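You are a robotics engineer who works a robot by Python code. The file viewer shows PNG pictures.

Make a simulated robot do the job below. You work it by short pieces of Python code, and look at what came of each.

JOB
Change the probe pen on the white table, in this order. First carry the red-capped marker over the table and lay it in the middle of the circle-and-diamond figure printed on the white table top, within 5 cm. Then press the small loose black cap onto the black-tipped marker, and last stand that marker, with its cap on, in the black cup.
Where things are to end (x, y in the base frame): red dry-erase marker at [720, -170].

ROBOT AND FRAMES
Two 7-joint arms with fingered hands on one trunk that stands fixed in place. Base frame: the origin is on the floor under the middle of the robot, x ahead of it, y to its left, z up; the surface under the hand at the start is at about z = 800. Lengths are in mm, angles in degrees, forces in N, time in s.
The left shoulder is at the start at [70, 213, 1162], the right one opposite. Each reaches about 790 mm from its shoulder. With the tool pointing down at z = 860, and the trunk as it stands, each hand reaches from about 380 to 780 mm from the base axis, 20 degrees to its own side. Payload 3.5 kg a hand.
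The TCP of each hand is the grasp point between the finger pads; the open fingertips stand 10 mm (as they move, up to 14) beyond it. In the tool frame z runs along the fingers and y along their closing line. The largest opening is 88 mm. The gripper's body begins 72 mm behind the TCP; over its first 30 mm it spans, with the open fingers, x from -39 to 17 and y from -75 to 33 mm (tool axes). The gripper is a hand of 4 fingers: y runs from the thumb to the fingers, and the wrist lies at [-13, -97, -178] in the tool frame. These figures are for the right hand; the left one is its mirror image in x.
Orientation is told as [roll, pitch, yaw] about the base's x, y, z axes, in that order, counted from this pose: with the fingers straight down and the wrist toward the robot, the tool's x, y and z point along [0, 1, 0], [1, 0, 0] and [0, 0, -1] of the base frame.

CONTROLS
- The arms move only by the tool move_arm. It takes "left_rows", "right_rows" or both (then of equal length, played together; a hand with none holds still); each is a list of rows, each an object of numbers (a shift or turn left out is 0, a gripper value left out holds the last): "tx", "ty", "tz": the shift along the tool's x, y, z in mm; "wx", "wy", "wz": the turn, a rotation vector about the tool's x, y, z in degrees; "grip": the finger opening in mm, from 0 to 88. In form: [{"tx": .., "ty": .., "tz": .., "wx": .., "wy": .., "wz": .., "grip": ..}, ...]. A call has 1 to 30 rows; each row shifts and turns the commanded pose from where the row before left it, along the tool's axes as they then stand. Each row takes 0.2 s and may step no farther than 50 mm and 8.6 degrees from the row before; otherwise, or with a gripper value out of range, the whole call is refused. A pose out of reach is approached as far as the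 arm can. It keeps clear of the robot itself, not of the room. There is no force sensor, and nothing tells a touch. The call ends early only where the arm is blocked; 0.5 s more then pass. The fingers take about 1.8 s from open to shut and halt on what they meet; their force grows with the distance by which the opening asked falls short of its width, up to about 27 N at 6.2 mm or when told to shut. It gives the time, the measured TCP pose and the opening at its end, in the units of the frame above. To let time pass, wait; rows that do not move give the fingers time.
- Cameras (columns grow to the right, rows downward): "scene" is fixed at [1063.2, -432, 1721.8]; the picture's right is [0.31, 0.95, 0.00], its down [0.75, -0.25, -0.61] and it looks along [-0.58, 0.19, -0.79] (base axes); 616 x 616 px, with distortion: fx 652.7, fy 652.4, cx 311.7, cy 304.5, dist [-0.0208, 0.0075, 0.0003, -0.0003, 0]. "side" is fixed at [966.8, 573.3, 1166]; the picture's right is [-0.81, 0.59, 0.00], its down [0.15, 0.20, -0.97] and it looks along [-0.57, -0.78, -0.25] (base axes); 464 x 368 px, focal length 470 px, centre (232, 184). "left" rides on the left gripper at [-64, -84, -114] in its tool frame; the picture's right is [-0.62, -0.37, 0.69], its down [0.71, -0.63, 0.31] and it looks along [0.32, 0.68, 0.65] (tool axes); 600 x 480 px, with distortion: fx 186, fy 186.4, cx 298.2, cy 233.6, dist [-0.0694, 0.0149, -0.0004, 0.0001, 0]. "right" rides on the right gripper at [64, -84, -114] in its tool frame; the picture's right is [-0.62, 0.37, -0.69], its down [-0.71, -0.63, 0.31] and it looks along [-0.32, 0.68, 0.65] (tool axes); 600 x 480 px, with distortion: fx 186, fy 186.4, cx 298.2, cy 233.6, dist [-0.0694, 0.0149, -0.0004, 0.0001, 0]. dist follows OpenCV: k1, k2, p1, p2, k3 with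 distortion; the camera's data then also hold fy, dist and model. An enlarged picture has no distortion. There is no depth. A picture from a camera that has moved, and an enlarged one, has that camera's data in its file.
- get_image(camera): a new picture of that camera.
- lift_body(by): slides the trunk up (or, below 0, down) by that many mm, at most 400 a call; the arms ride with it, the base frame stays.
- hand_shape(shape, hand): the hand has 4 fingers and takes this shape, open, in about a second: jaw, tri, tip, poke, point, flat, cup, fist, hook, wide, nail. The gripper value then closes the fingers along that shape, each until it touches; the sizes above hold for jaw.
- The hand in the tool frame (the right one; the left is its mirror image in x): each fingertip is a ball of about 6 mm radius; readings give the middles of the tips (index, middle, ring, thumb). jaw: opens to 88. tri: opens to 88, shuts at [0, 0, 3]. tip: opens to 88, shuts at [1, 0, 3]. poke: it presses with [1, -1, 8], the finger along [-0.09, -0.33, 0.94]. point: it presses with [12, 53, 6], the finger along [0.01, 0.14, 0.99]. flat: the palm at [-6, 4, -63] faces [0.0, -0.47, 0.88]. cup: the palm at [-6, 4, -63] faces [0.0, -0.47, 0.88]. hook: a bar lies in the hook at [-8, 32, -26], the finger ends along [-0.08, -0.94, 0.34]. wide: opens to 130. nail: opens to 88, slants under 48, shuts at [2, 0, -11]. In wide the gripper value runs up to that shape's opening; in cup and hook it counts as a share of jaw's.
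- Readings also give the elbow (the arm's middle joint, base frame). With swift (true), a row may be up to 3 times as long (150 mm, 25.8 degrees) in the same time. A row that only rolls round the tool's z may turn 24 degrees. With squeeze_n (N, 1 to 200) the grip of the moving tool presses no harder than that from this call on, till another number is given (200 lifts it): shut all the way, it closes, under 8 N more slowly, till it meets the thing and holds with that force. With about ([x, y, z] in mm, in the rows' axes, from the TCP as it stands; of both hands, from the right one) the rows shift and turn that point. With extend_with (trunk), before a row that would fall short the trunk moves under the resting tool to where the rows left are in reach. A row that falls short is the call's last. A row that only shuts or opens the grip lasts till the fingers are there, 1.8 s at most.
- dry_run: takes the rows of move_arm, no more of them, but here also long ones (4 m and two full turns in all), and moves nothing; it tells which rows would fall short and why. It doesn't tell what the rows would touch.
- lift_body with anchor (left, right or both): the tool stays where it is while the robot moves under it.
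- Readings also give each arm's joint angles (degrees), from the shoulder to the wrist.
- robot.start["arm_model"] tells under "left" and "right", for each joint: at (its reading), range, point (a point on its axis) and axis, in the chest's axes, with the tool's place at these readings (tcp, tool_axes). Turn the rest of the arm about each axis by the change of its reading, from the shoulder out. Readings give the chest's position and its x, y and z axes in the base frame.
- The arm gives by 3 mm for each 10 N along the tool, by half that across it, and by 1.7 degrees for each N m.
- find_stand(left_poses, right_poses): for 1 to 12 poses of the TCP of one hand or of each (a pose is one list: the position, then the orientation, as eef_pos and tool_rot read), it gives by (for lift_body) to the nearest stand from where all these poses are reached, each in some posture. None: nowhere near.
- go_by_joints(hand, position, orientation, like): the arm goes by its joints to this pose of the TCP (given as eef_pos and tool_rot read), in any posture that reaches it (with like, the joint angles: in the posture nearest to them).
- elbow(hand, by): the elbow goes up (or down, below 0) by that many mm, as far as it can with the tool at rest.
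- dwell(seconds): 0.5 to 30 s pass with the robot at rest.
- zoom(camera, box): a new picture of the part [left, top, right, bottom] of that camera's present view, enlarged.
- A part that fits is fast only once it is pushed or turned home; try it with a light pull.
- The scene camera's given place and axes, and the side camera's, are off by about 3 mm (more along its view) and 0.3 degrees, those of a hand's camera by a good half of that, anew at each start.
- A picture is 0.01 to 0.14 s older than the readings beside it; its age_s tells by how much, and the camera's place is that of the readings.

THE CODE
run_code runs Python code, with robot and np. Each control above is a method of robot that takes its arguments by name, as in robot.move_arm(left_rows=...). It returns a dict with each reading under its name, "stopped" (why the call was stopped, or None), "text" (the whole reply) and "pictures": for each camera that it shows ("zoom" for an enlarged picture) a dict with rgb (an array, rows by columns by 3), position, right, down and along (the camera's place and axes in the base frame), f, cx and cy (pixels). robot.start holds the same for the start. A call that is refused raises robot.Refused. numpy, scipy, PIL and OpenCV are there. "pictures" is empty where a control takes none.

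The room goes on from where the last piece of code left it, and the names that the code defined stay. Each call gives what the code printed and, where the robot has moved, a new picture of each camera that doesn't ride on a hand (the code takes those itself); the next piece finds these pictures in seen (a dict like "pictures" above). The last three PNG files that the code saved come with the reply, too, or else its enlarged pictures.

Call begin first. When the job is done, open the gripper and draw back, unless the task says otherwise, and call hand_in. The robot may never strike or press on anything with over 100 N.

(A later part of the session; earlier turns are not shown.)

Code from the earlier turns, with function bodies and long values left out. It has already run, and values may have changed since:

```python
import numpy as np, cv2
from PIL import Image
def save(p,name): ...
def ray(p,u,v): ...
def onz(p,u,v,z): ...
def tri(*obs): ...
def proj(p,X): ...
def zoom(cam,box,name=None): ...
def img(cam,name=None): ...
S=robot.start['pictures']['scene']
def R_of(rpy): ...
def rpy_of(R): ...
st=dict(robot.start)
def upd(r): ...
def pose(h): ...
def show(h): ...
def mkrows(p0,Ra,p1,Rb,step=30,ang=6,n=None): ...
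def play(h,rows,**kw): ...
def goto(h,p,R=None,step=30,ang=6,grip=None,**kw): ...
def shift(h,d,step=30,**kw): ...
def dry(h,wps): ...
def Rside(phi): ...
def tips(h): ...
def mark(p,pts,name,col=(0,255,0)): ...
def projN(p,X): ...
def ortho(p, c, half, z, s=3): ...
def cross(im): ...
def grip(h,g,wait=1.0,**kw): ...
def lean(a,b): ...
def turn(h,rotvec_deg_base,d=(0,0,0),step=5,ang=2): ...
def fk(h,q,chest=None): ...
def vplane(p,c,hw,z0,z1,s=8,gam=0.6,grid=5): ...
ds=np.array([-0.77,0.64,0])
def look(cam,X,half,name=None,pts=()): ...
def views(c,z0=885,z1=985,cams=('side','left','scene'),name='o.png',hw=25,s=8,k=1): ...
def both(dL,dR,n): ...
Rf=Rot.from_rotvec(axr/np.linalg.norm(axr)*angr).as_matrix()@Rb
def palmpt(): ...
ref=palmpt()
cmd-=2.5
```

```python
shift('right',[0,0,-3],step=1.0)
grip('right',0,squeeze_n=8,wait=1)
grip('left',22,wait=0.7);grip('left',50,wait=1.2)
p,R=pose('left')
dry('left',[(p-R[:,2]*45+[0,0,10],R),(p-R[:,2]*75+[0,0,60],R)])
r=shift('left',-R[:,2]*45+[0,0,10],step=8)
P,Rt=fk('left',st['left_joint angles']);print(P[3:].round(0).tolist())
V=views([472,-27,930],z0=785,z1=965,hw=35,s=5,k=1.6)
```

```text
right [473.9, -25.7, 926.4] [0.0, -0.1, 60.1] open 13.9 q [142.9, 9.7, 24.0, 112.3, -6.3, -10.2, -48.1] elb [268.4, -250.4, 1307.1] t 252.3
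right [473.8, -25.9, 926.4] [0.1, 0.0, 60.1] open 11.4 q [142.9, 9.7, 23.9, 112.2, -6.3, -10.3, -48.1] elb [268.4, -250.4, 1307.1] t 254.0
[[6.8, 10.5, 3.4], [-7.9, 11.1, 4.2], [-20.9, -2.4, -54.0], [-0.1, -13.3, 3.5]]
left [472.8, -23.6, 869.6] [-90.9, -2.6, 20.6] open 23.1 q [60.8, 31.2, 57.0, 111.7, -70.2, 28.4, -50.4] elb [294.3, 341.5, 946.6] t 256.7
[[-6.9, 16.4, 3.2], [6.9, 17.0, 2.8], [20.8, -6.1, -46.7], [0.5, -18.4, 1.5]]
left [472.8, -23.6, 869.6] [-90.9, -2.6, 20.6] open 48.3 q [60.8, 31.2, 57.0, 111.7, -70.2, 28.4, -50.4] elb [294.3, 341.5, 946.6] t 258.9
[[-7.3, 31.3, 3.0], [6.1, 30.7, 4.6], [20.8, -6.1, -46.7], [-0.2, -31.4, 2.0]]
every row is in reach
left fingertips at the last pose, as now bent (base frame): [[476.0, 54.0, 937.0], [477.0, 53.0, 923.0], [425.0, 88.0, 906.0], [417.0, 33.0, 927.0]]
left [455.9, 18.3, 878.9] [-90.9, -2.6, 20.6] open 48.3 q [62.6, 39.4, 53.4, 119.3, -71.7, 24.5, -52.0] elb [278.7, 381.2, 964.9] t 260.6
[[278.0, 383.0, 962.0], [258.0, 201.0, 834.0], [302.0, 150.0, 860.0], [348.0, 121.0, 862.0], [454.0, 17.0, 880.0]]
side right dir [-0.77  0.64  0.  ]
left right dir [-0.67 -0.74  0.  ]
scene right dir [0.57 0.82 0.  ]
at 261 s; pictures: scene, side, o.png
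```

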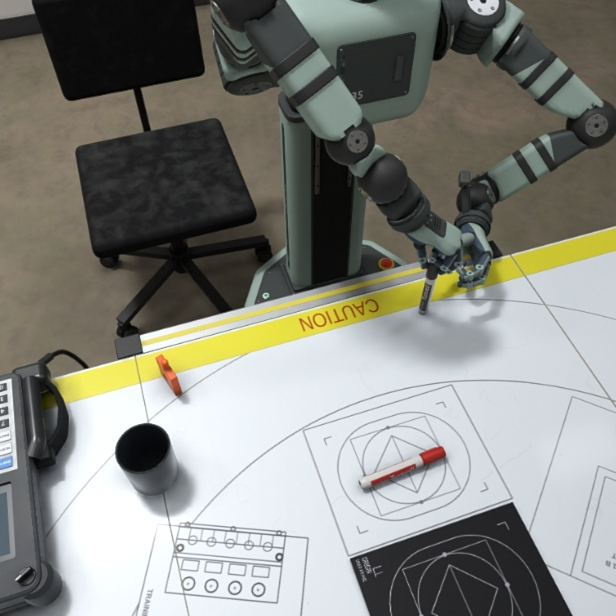

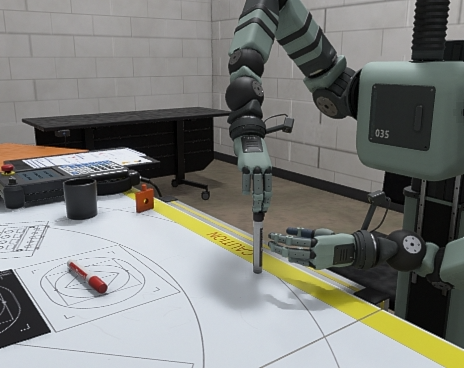

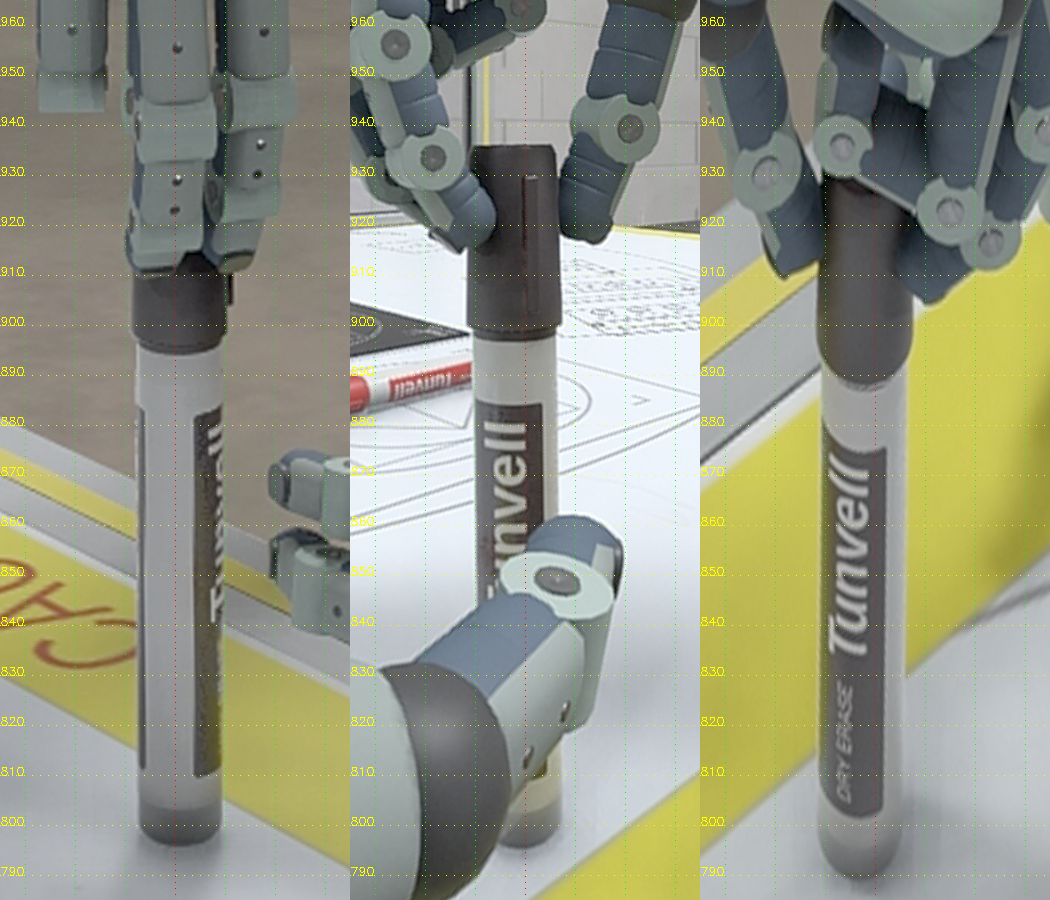

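```python
zTable=pose('right')[0][2]
goto('left',[460,110,960],step=15)
shift('right',[0,0,9],step=1.5)
upd(robot.dwell(seconds=2));print(st['right_fingertips'])
V=views([472,-27,930],z0=785,z1=965,hw=35,s=5,k=1.6,cams=('side','scene'))
k1=look('scene',[618,-530,845],52,'b1.png');k2=look('side',[618,-530,845],40,'b2.png')
```

```text
left [460.2, 109.3, 959.8] [-91.0, -2.6, 20.6] open 48.3 q [82.9, 64.5, 47.1, 133.7, -55.3, 19.7, -39.3] elb [211.6, 470.2, 1052.5] t 262.9
right [473.7, -26.3, 935.8] [0.0, 0.0, 60.1] open 11.1 q [144.2, 10.1, 24.0, 112.2, -6.2, -11.6, -47.7] elb [262.8, -253.9, 1312.1] t 264.7
[[6.8, 10.5, 3.4], [-7.9, 11.1, 4.2], [-20.9, -2.4, -54.0], [-0.8, -14.9, 2.7]]
side right dir [-0.77  0.64  0.  ]
scene right dir [0.57 0.82 0.  ]
at 267 s; pictures: scene, side, o.png, b1.png, b2.png
```

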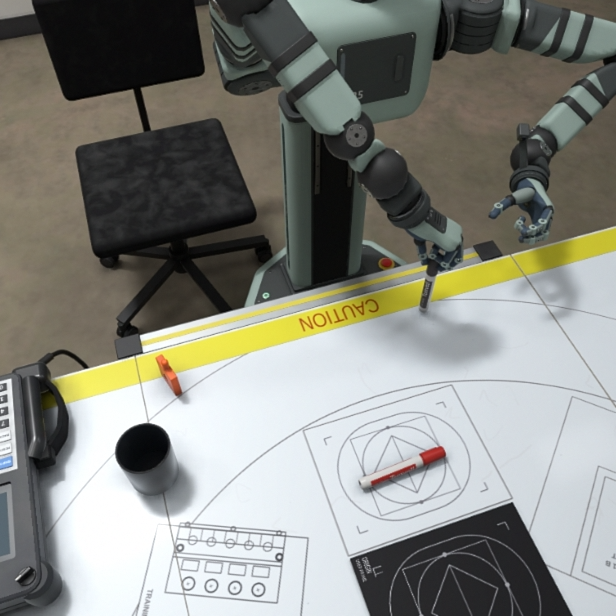

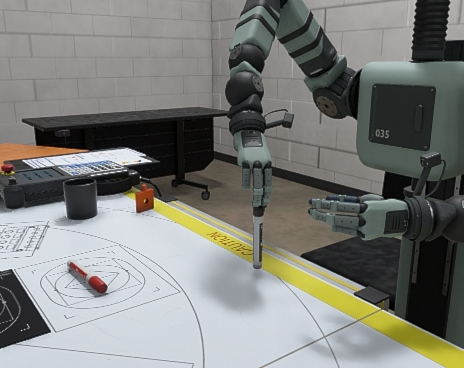

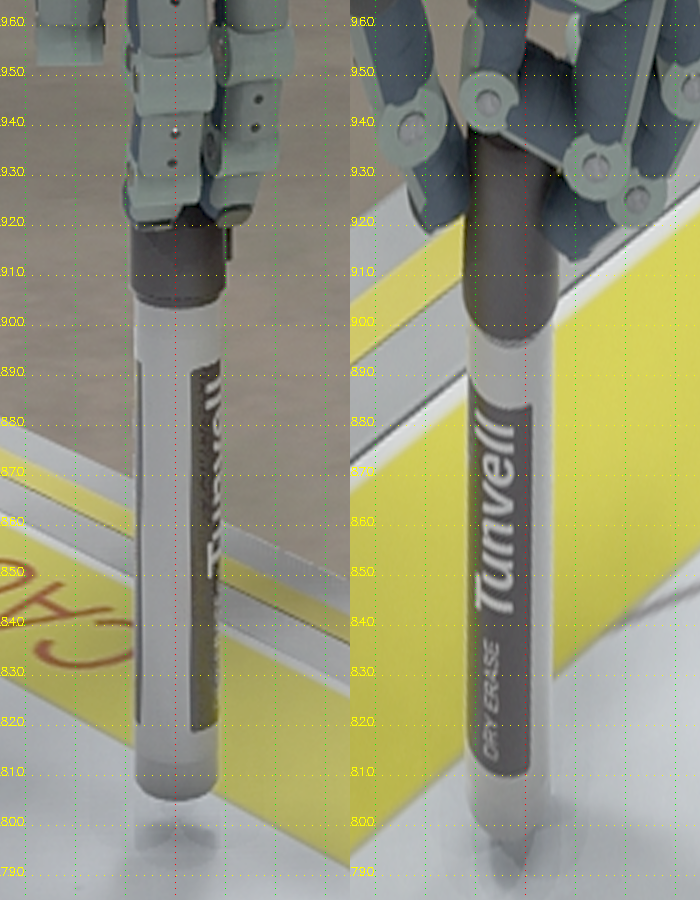

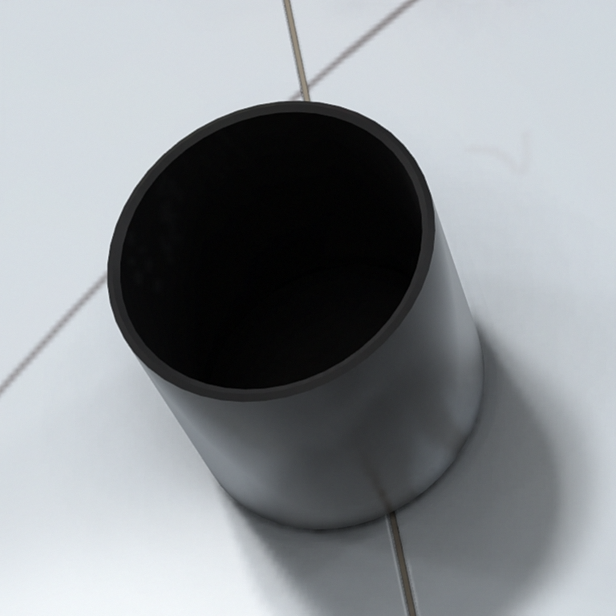

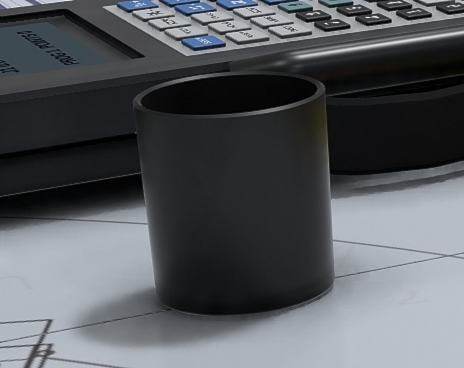

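```python
cupT,e=tri((k1,271,250),(k2,229,94));print(cupT,e)
print('dia',np.linalg.norm(onz(k1,108,270,cupT[2])-onz(k1,435,230,cupT[2])))
cup=cupT+[3,2.5,3.5]
dry('right',[([500,-80,1050],[0,0,55]),([cup[0],cup[1],1050],[0,0,0]),([cup[0],cup[1],925],[0,0,0])])
goto('right',[495,-70,1045],[0,0,55],step=15)
goto('right',[cup[0],cup[1],1045],[0,0,0],step=18,ang=3)
upd(robot.dwell(seconds=1));print(st['right_fingertips'])
V=views([cup[0]-2,cup[1]-2,930],z0=840,z1=1070,hw=50,s=3.5,k=1.6,cams=('side','scene'))
g2=look('right',cup+[0,0,40],100,'b1.png',[cup])
```

```text
[ 616.3 -532.1  881.5] [2.1, 2.1]
dia 76.14776235307087
every row is in reach
right fingertips at the last pose, as now bent (base frame): [[631.0, -523.0, 921.0], [631.0, -538.0, 920.0], [618.0, -550.0, 979.0], [606.0, -530.0, 921.0]]
right [496.4, -68.7, 1044.3] [0.3, 0.3, 55.2] open 11.1 q [156.4, 15.2, 22.2, 104.5, -3.8, -30.4, -42.3] elb [209.0, -282.0, 1344.6] t 268.7
right [619.5, -532.4, 1044.0] [0.4, -0.2, 0.0] open 12.6 q [131.6, 37.6, -0.1, 40.5, 3.6, -52.9, -40.2] elb [267.3, -393.3, 1223.5] t 275.2
[[6.8, 10.5, 3.4], [-8.5, 12.1, 4.1], [-20.9, -2.4, -54.0], [-0.1, -12.7, 2.1]]
side right dir [-0.95  0.3   0.  ]
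scene right dir [-0.22  0.98  0.  ]
at 276 s; pictures: scene, side, o.png, b1.png
```

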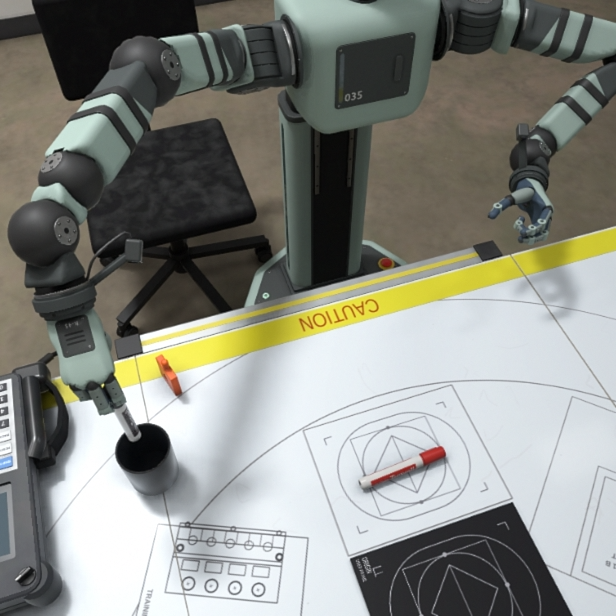

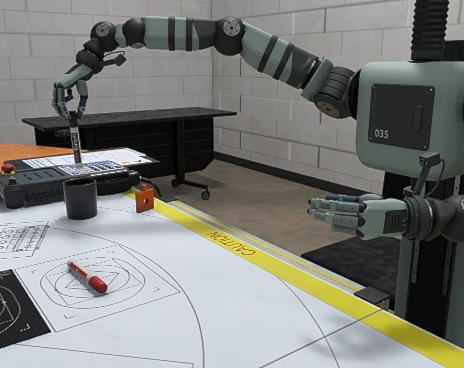

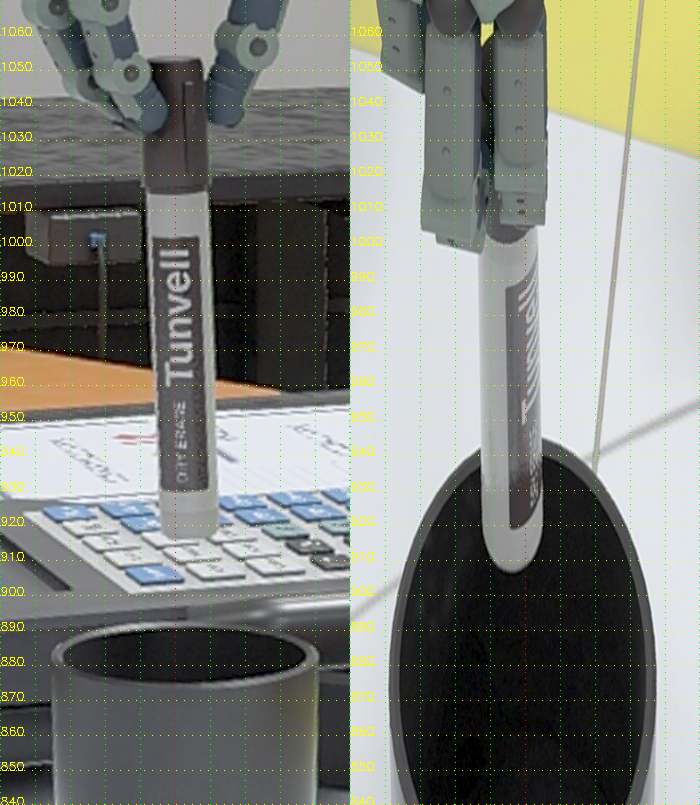

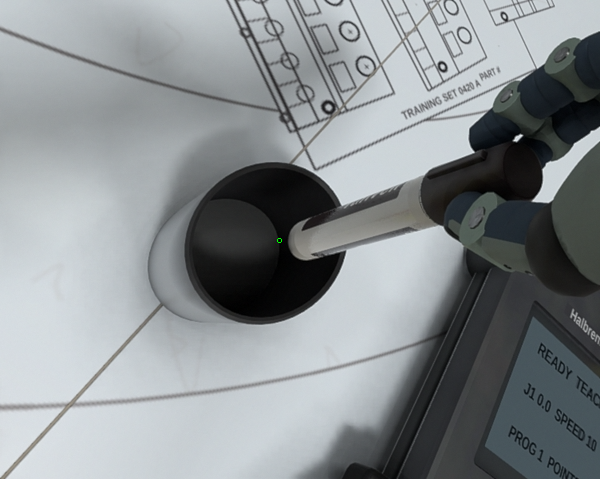

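```python
turn('right',[0,-2,0],[-4,3,-20],step=7)
r=shift('right',[0,0,943-pose('right')[0][2]],step=8)
upd(robot.dwell(seconds=0.7));print(st['right_fingertips'])
V=views([cup[0]-2,cup[1]-2,900],z0=820,z1=980,hw=50,s=4.5,k=1.3,cams=('side','scene'))
g2=look('right',cup+[0,0,-10],100,'b1.png',[cup])
```

```text
right [613.3, -528.5, 1022.9] [0.3, -2.1, 0.1] open 12.6 q [135.7, 39.4, -1.5, 50.6, 3.3, -44.5, -41.5] elb [248.7, -402.2, 1231.9] t 277.3
right [615.2, -527.9, 941.9] [0.5, -2.0, 0.1] open 13.6 q [129.3, 42.7, -0.1, 55.6, -0.3, -34.6, -42.3] elb [255.2, -412.3, 1205.6] t 279.6
[[6.8, 10.5, 3.4], [-6.6, 11.2, 4.2], [-20.9, -2.4, -54.0], [0.1, -14.1, 1.8]]
side right dir [-0.95  0.3   0.  ]
scene right dir [-0.22  0.98  0.  ]
at 280 s; pictures: scene, side, o.png, b1.png
```

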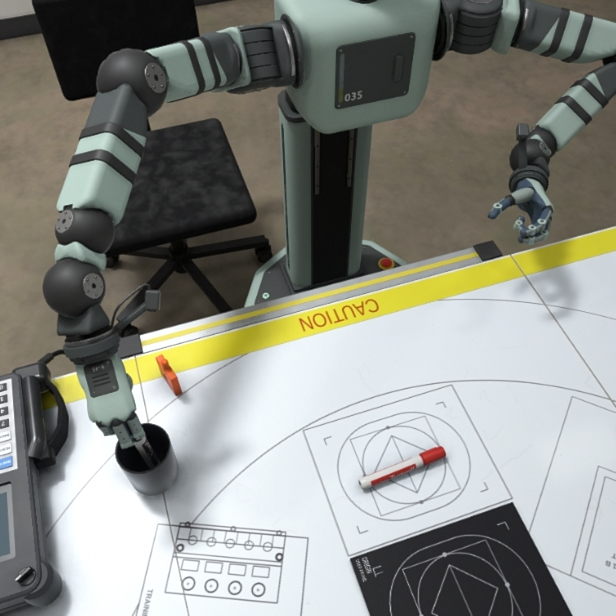

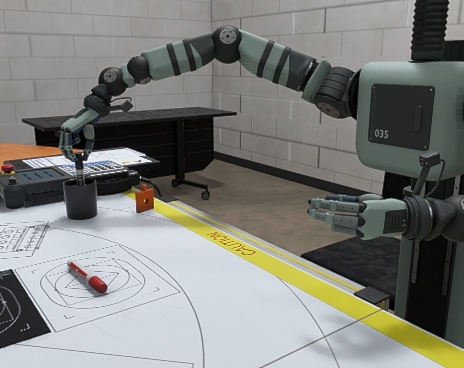

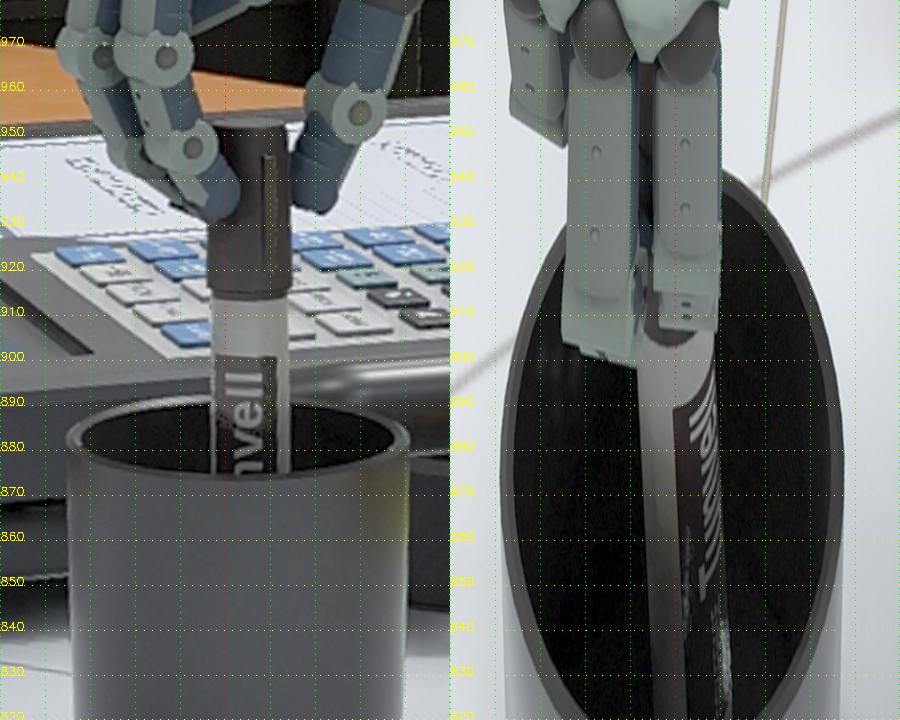

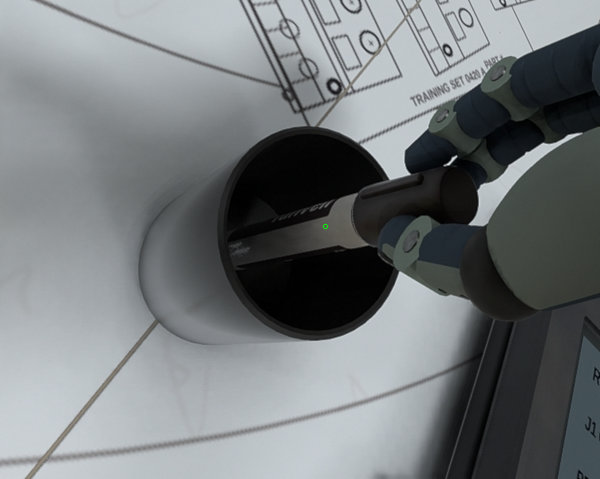

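```python
turn('right',[-2.3,0,0],[1,0,-7],step=2,ang=1)
ims=[]
for dz in (0,-3,-3,-3):
    if dz: shift('right',[0,0,dz],step=1)
    upd(robot.dwell(seconds=0.5))
    p=look('side',[617,-531,920],39);ims.append(vplane(p,[cup[0]-2,cup[1]-2,0],25,880,970,7)[0])
Image.fromarray(np.hstack(ims)).save('o1.png');print(st['right_fingertips'])
V=views([cup[0]-2,cup[1]-2,900],z0=820,z1=980,hw=50,s=4.5,k=1.3,cams=('side','scene'))
```

```text
right [615.1, -527.2, 936.0] [-2.1, -2.3, 0.1] open 13.6 q [129.4, 41.7, -1.1, 57.9, 0.0, -31.0, -43.0] elb [258.5, -409.3, 1208.1] t 281.6
right [615.6, -527.7, 932.2] [-2.0, -2.3, 0.1] open 13.6 q [129.1, 41.9, -1.0, 57.8, -0.2, -30.9, -43.1] elb [261.5, -411.0, 1201.9] t 282.8
right [616.7, -527.9, 928.8] [-1.8, -2.4, 0.1] open 12.8 q [128.6, 42.0, -0.8, 57.8, -0.4, -30.5, -43.1] elb [261.4, -407.8, 1203.2] t 284.4
right [616.7, -528.2, 928.4] [-2.0, -2.4, 0.2] open 12.7 q [128.4, 42.0, -0.7, 57.7, -0.5, -30.3, -43.1] elb [259.6, -411.0, 1204.2] t 285.7
[[6.5, 11.2, 3.1], [-8.4, 11.1, 4.6], [-20.9, -2.4, -54.0], [0.2, -12.7, 2.5]]
side right dir [-0.95  0.3   0.  ]
scene right dir [-0.22  0.98  0.  ]
at 286 s; pictures: scene, side, o1.png, o.png
```

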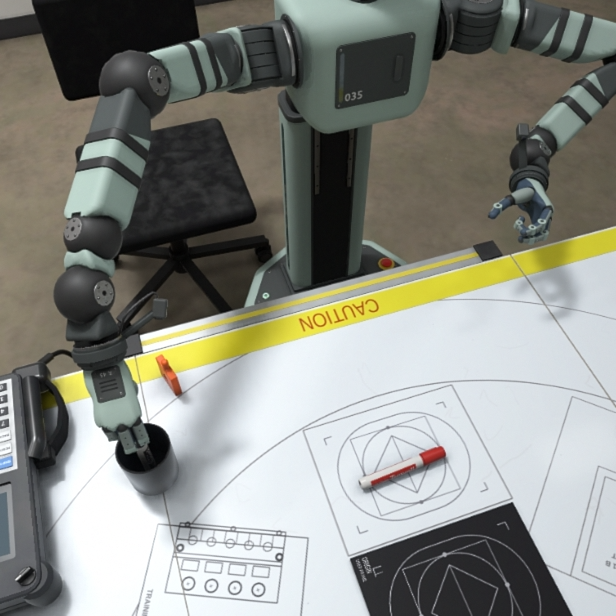

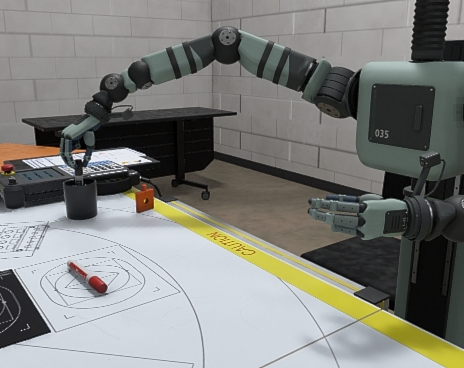

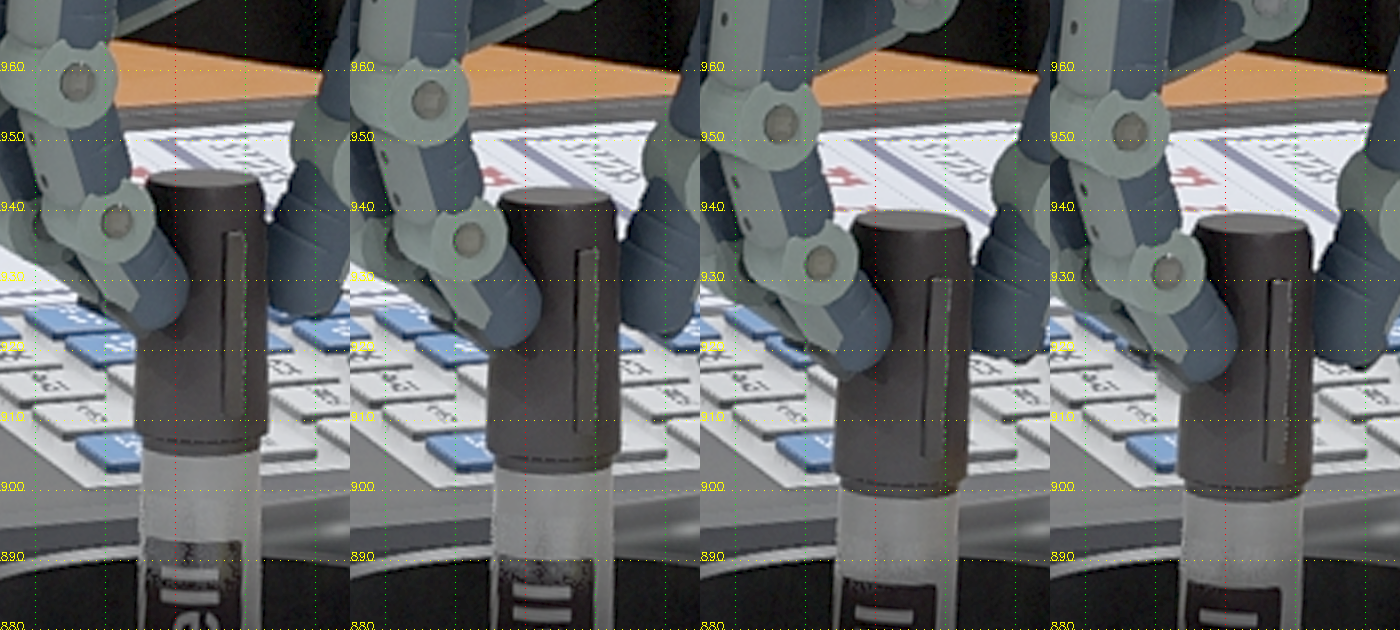

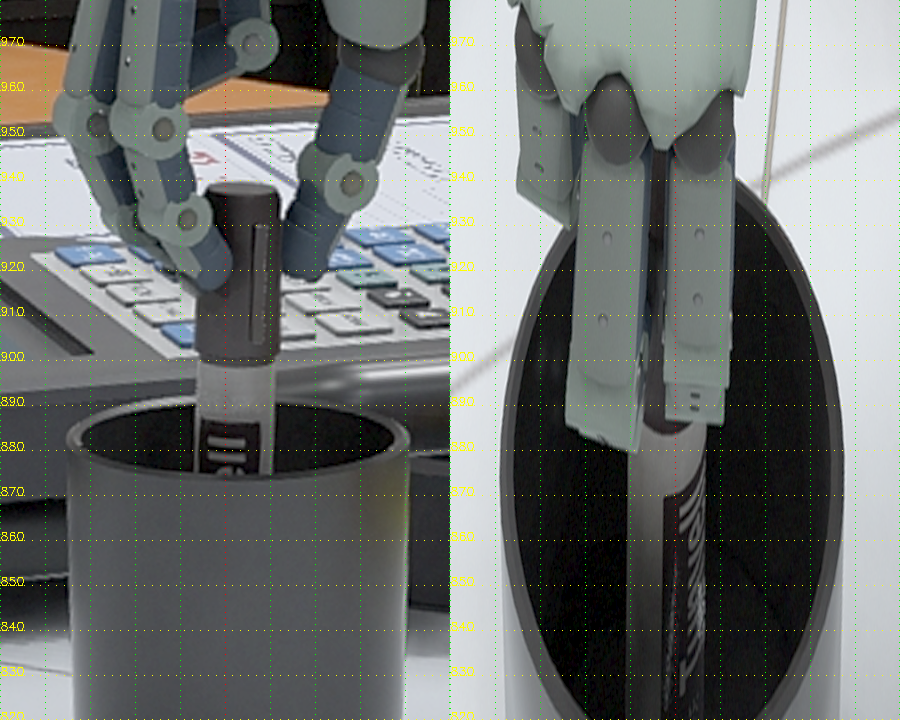

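```python
shift('right',[3,-0.8,0.5],step=1)
grip('right',18,wait=0.7);grip('right',24,wait=0.7);grip('right',50,wait=1.5)
V=views([cup[0]-2,cup[1]-2,900],z0=820,z1=980,hw=50,s=4.5,k=1.3,cams=('side','scene'))
g2=look('right',cup+[0,0,10],100,'b1.png')
```

```text
right [619.0, -527.9, 928.1] [-2.0, -2.4, 0.1] open 12.8 q [127.3, 41.9, -0.2, 56.2, -0.7, -31.1, -42.8] elb [261.0, -410.5, 1202.5] t 287.2
right [619.0, -528.7, 927.2] [-2.2, -2.4, 0.1] open 18.4 q [127.2, 41.9, -0.2, 56.2, -0.7, -31.1, -42.8] elb [263.7, -408.2, 1203.0] t 289.0
[[8.0, 14.7, 2.8], [-7.3, 15.5, 4.1], [-20.9, -5.1, -47.2], [-0.3, -15.3, 2.4]]
right [619.0, -528.7, 927.2] [-2.2, -2.4, 0.1] open 23.2 q [127.2, 41.9, -0.2, 56.2, -0.7, -31.1, -42.8] elb [263.7, -408.2, 1203.0] t 290.3
[[8.2, 17.6, 3.5], [-5.9, 17.6, 4.1], [-20.9, -5.1, -47.2], [-0.3, -19.7, 2.6]]
right [619.0, -528.7, 927.2] [-2.2, -2.4, 0.1] open 48.7 q [127.2, 41.9, -0.2, 56.2, -0.7, -31.1, -42.8] elb [263.7, -408.2, 1203.0] t 292.8
[[7.9, 30.4, 2.8], [-7.1, 31.1, 4.0], [-20.9, -5.1, -47.2], [-0.1, -32.6, 3.2]]
side right dir [-0.95  0.3   0.  ]
scene right dir [-0.22  0.98  0.  ]
at 293 s; pictures: scene, side, o.png, b1.png
```

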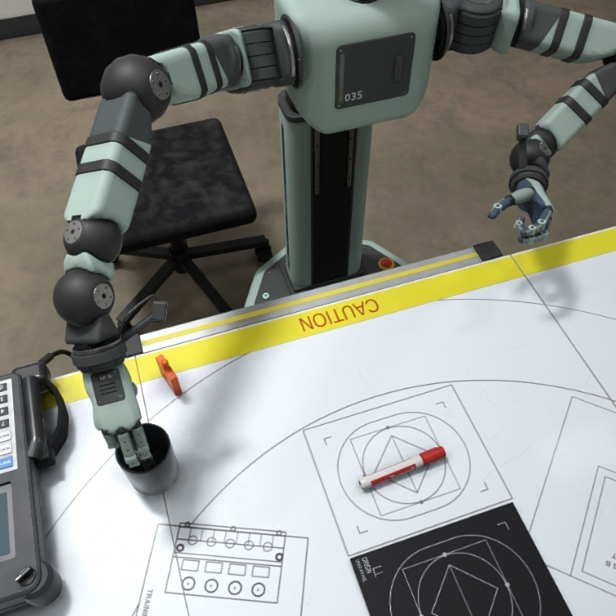

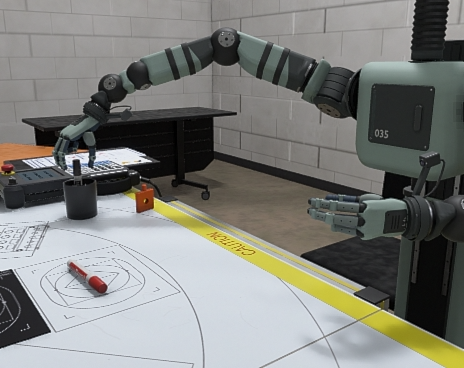

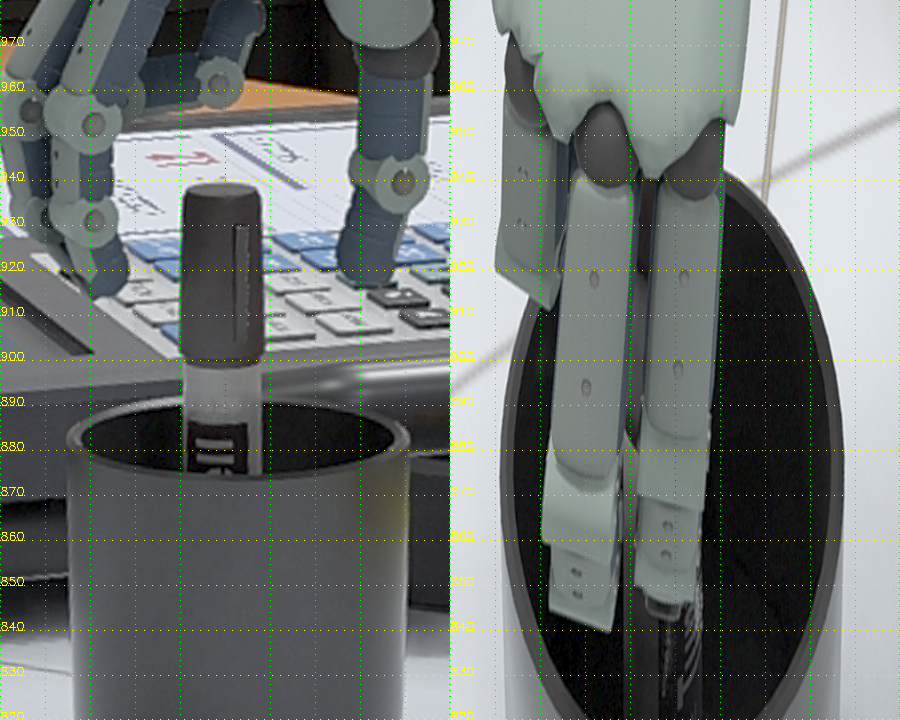

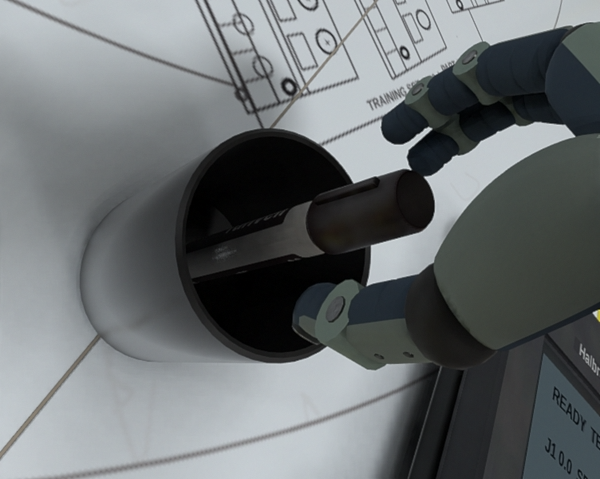

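```python
shift('right',[0,0,40],step=6)
shift('right',[-20,5,45],step=12)
goto('right',[470,-400,1080],[0,0,0],step=25,grip=88)
goto('left',[450,220,1050],step=20,grip=88)
upd(robot.dwell(seconds=3))
f1=look('side',[617,-531,870],55,'b1.png')
f2=look('scene',[725,-172,809],70,'b2.png',[[720-3.5,-170-2,809]])
Sn=img('scene')
Image.fromarray(np.hstack([np.asarray(S['rgb']).astype(np.uint8)[300:],np.asarray(Sn['rgb']).astype(np.uint8)[300:]])).save('o.png')
a=onz(f2,104,410,809.5);b=onz(f2,472,262,809.5);print('red centre',(a+b)/2+[3.5,2,0])
```

```text
right [619.6, -528.1, 967.6] [-2.2, -2.4, 0.1] open 48.7 q [131.3, 40.3, -1.6, 54.7, 0.9, -35.6, -42.2] elb [255.7, -403.5, 1220.8] t 294.6
right [599.1, -522.3, 1012.7] [-2.2, -2.4, 0.2] open 48.7 q [141.6, 39.0, -6.0, 61.1, 3.5, -37.3, -42.8] elb [235.0, -403.2, 1252.5] t 296.1
right [469.3, -400.2, 1080.0] [0.1, -0.1, 0.1] open 87.0 q [170.2, 8.3, -37.6, 106.0, -24.7, -28.1, -20.2] elb [142.6, -274.4, 1372.1] t 298.9
left [449.3, 218.6, 1047.8] [-91.0, -2.5, 20.4] open 88.2 q [107.6, 99.8, 56.0, 136.5, -12.7, 3.1, -15.8] elb [48.3, 506.7, 1066.8] t 301.1
red centre [ 736.32824984 -179.67688616  809.5       ]
at 304 s; pictures: scene, side, b1.png, b2.png, o.png
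```

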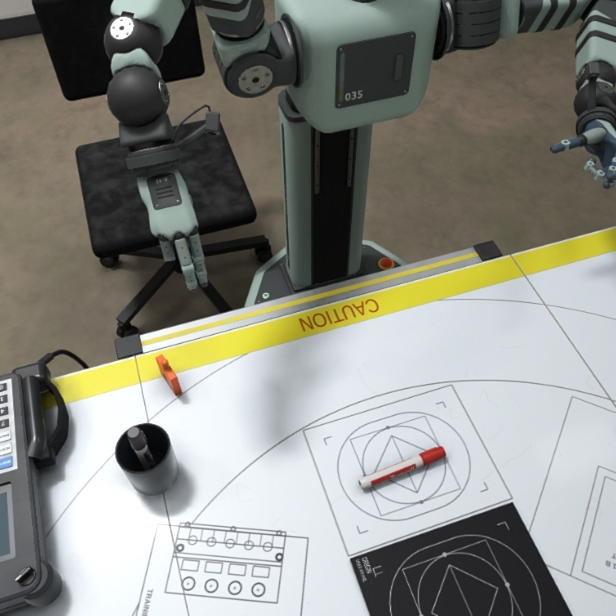

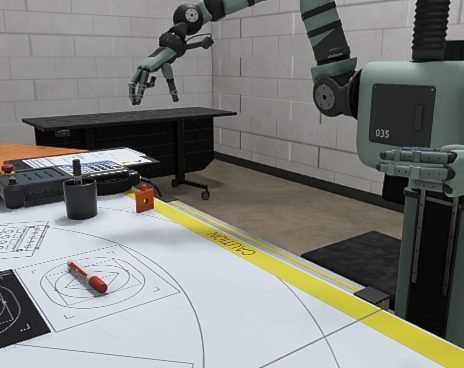

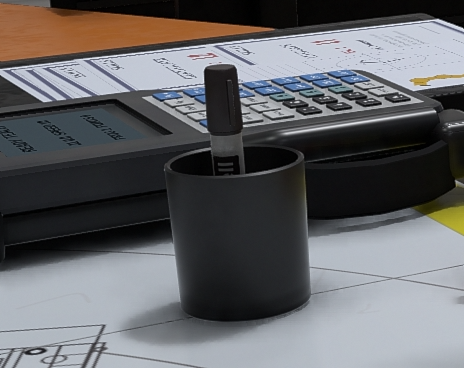

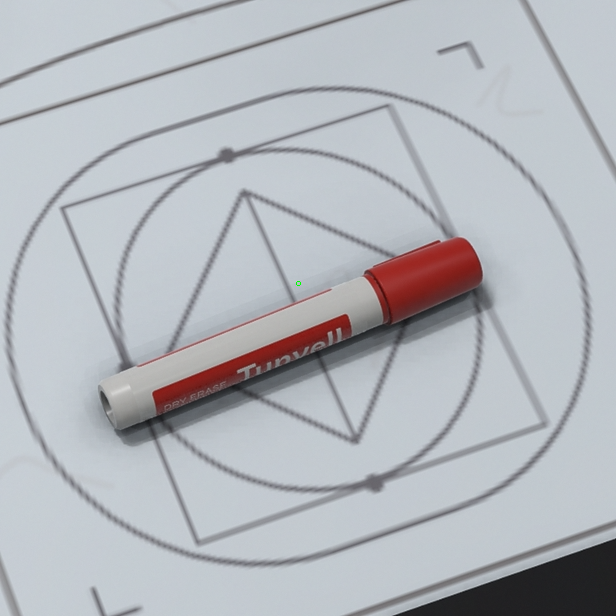

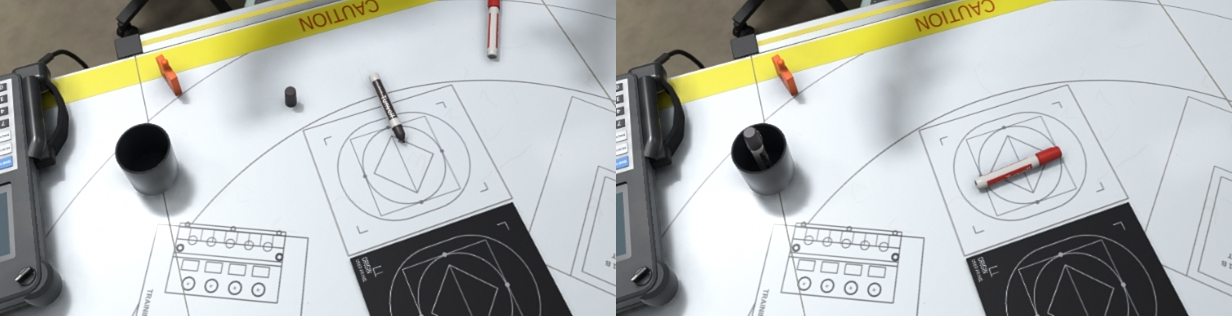

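Request:
hand_in()

```text
Handed in.
```

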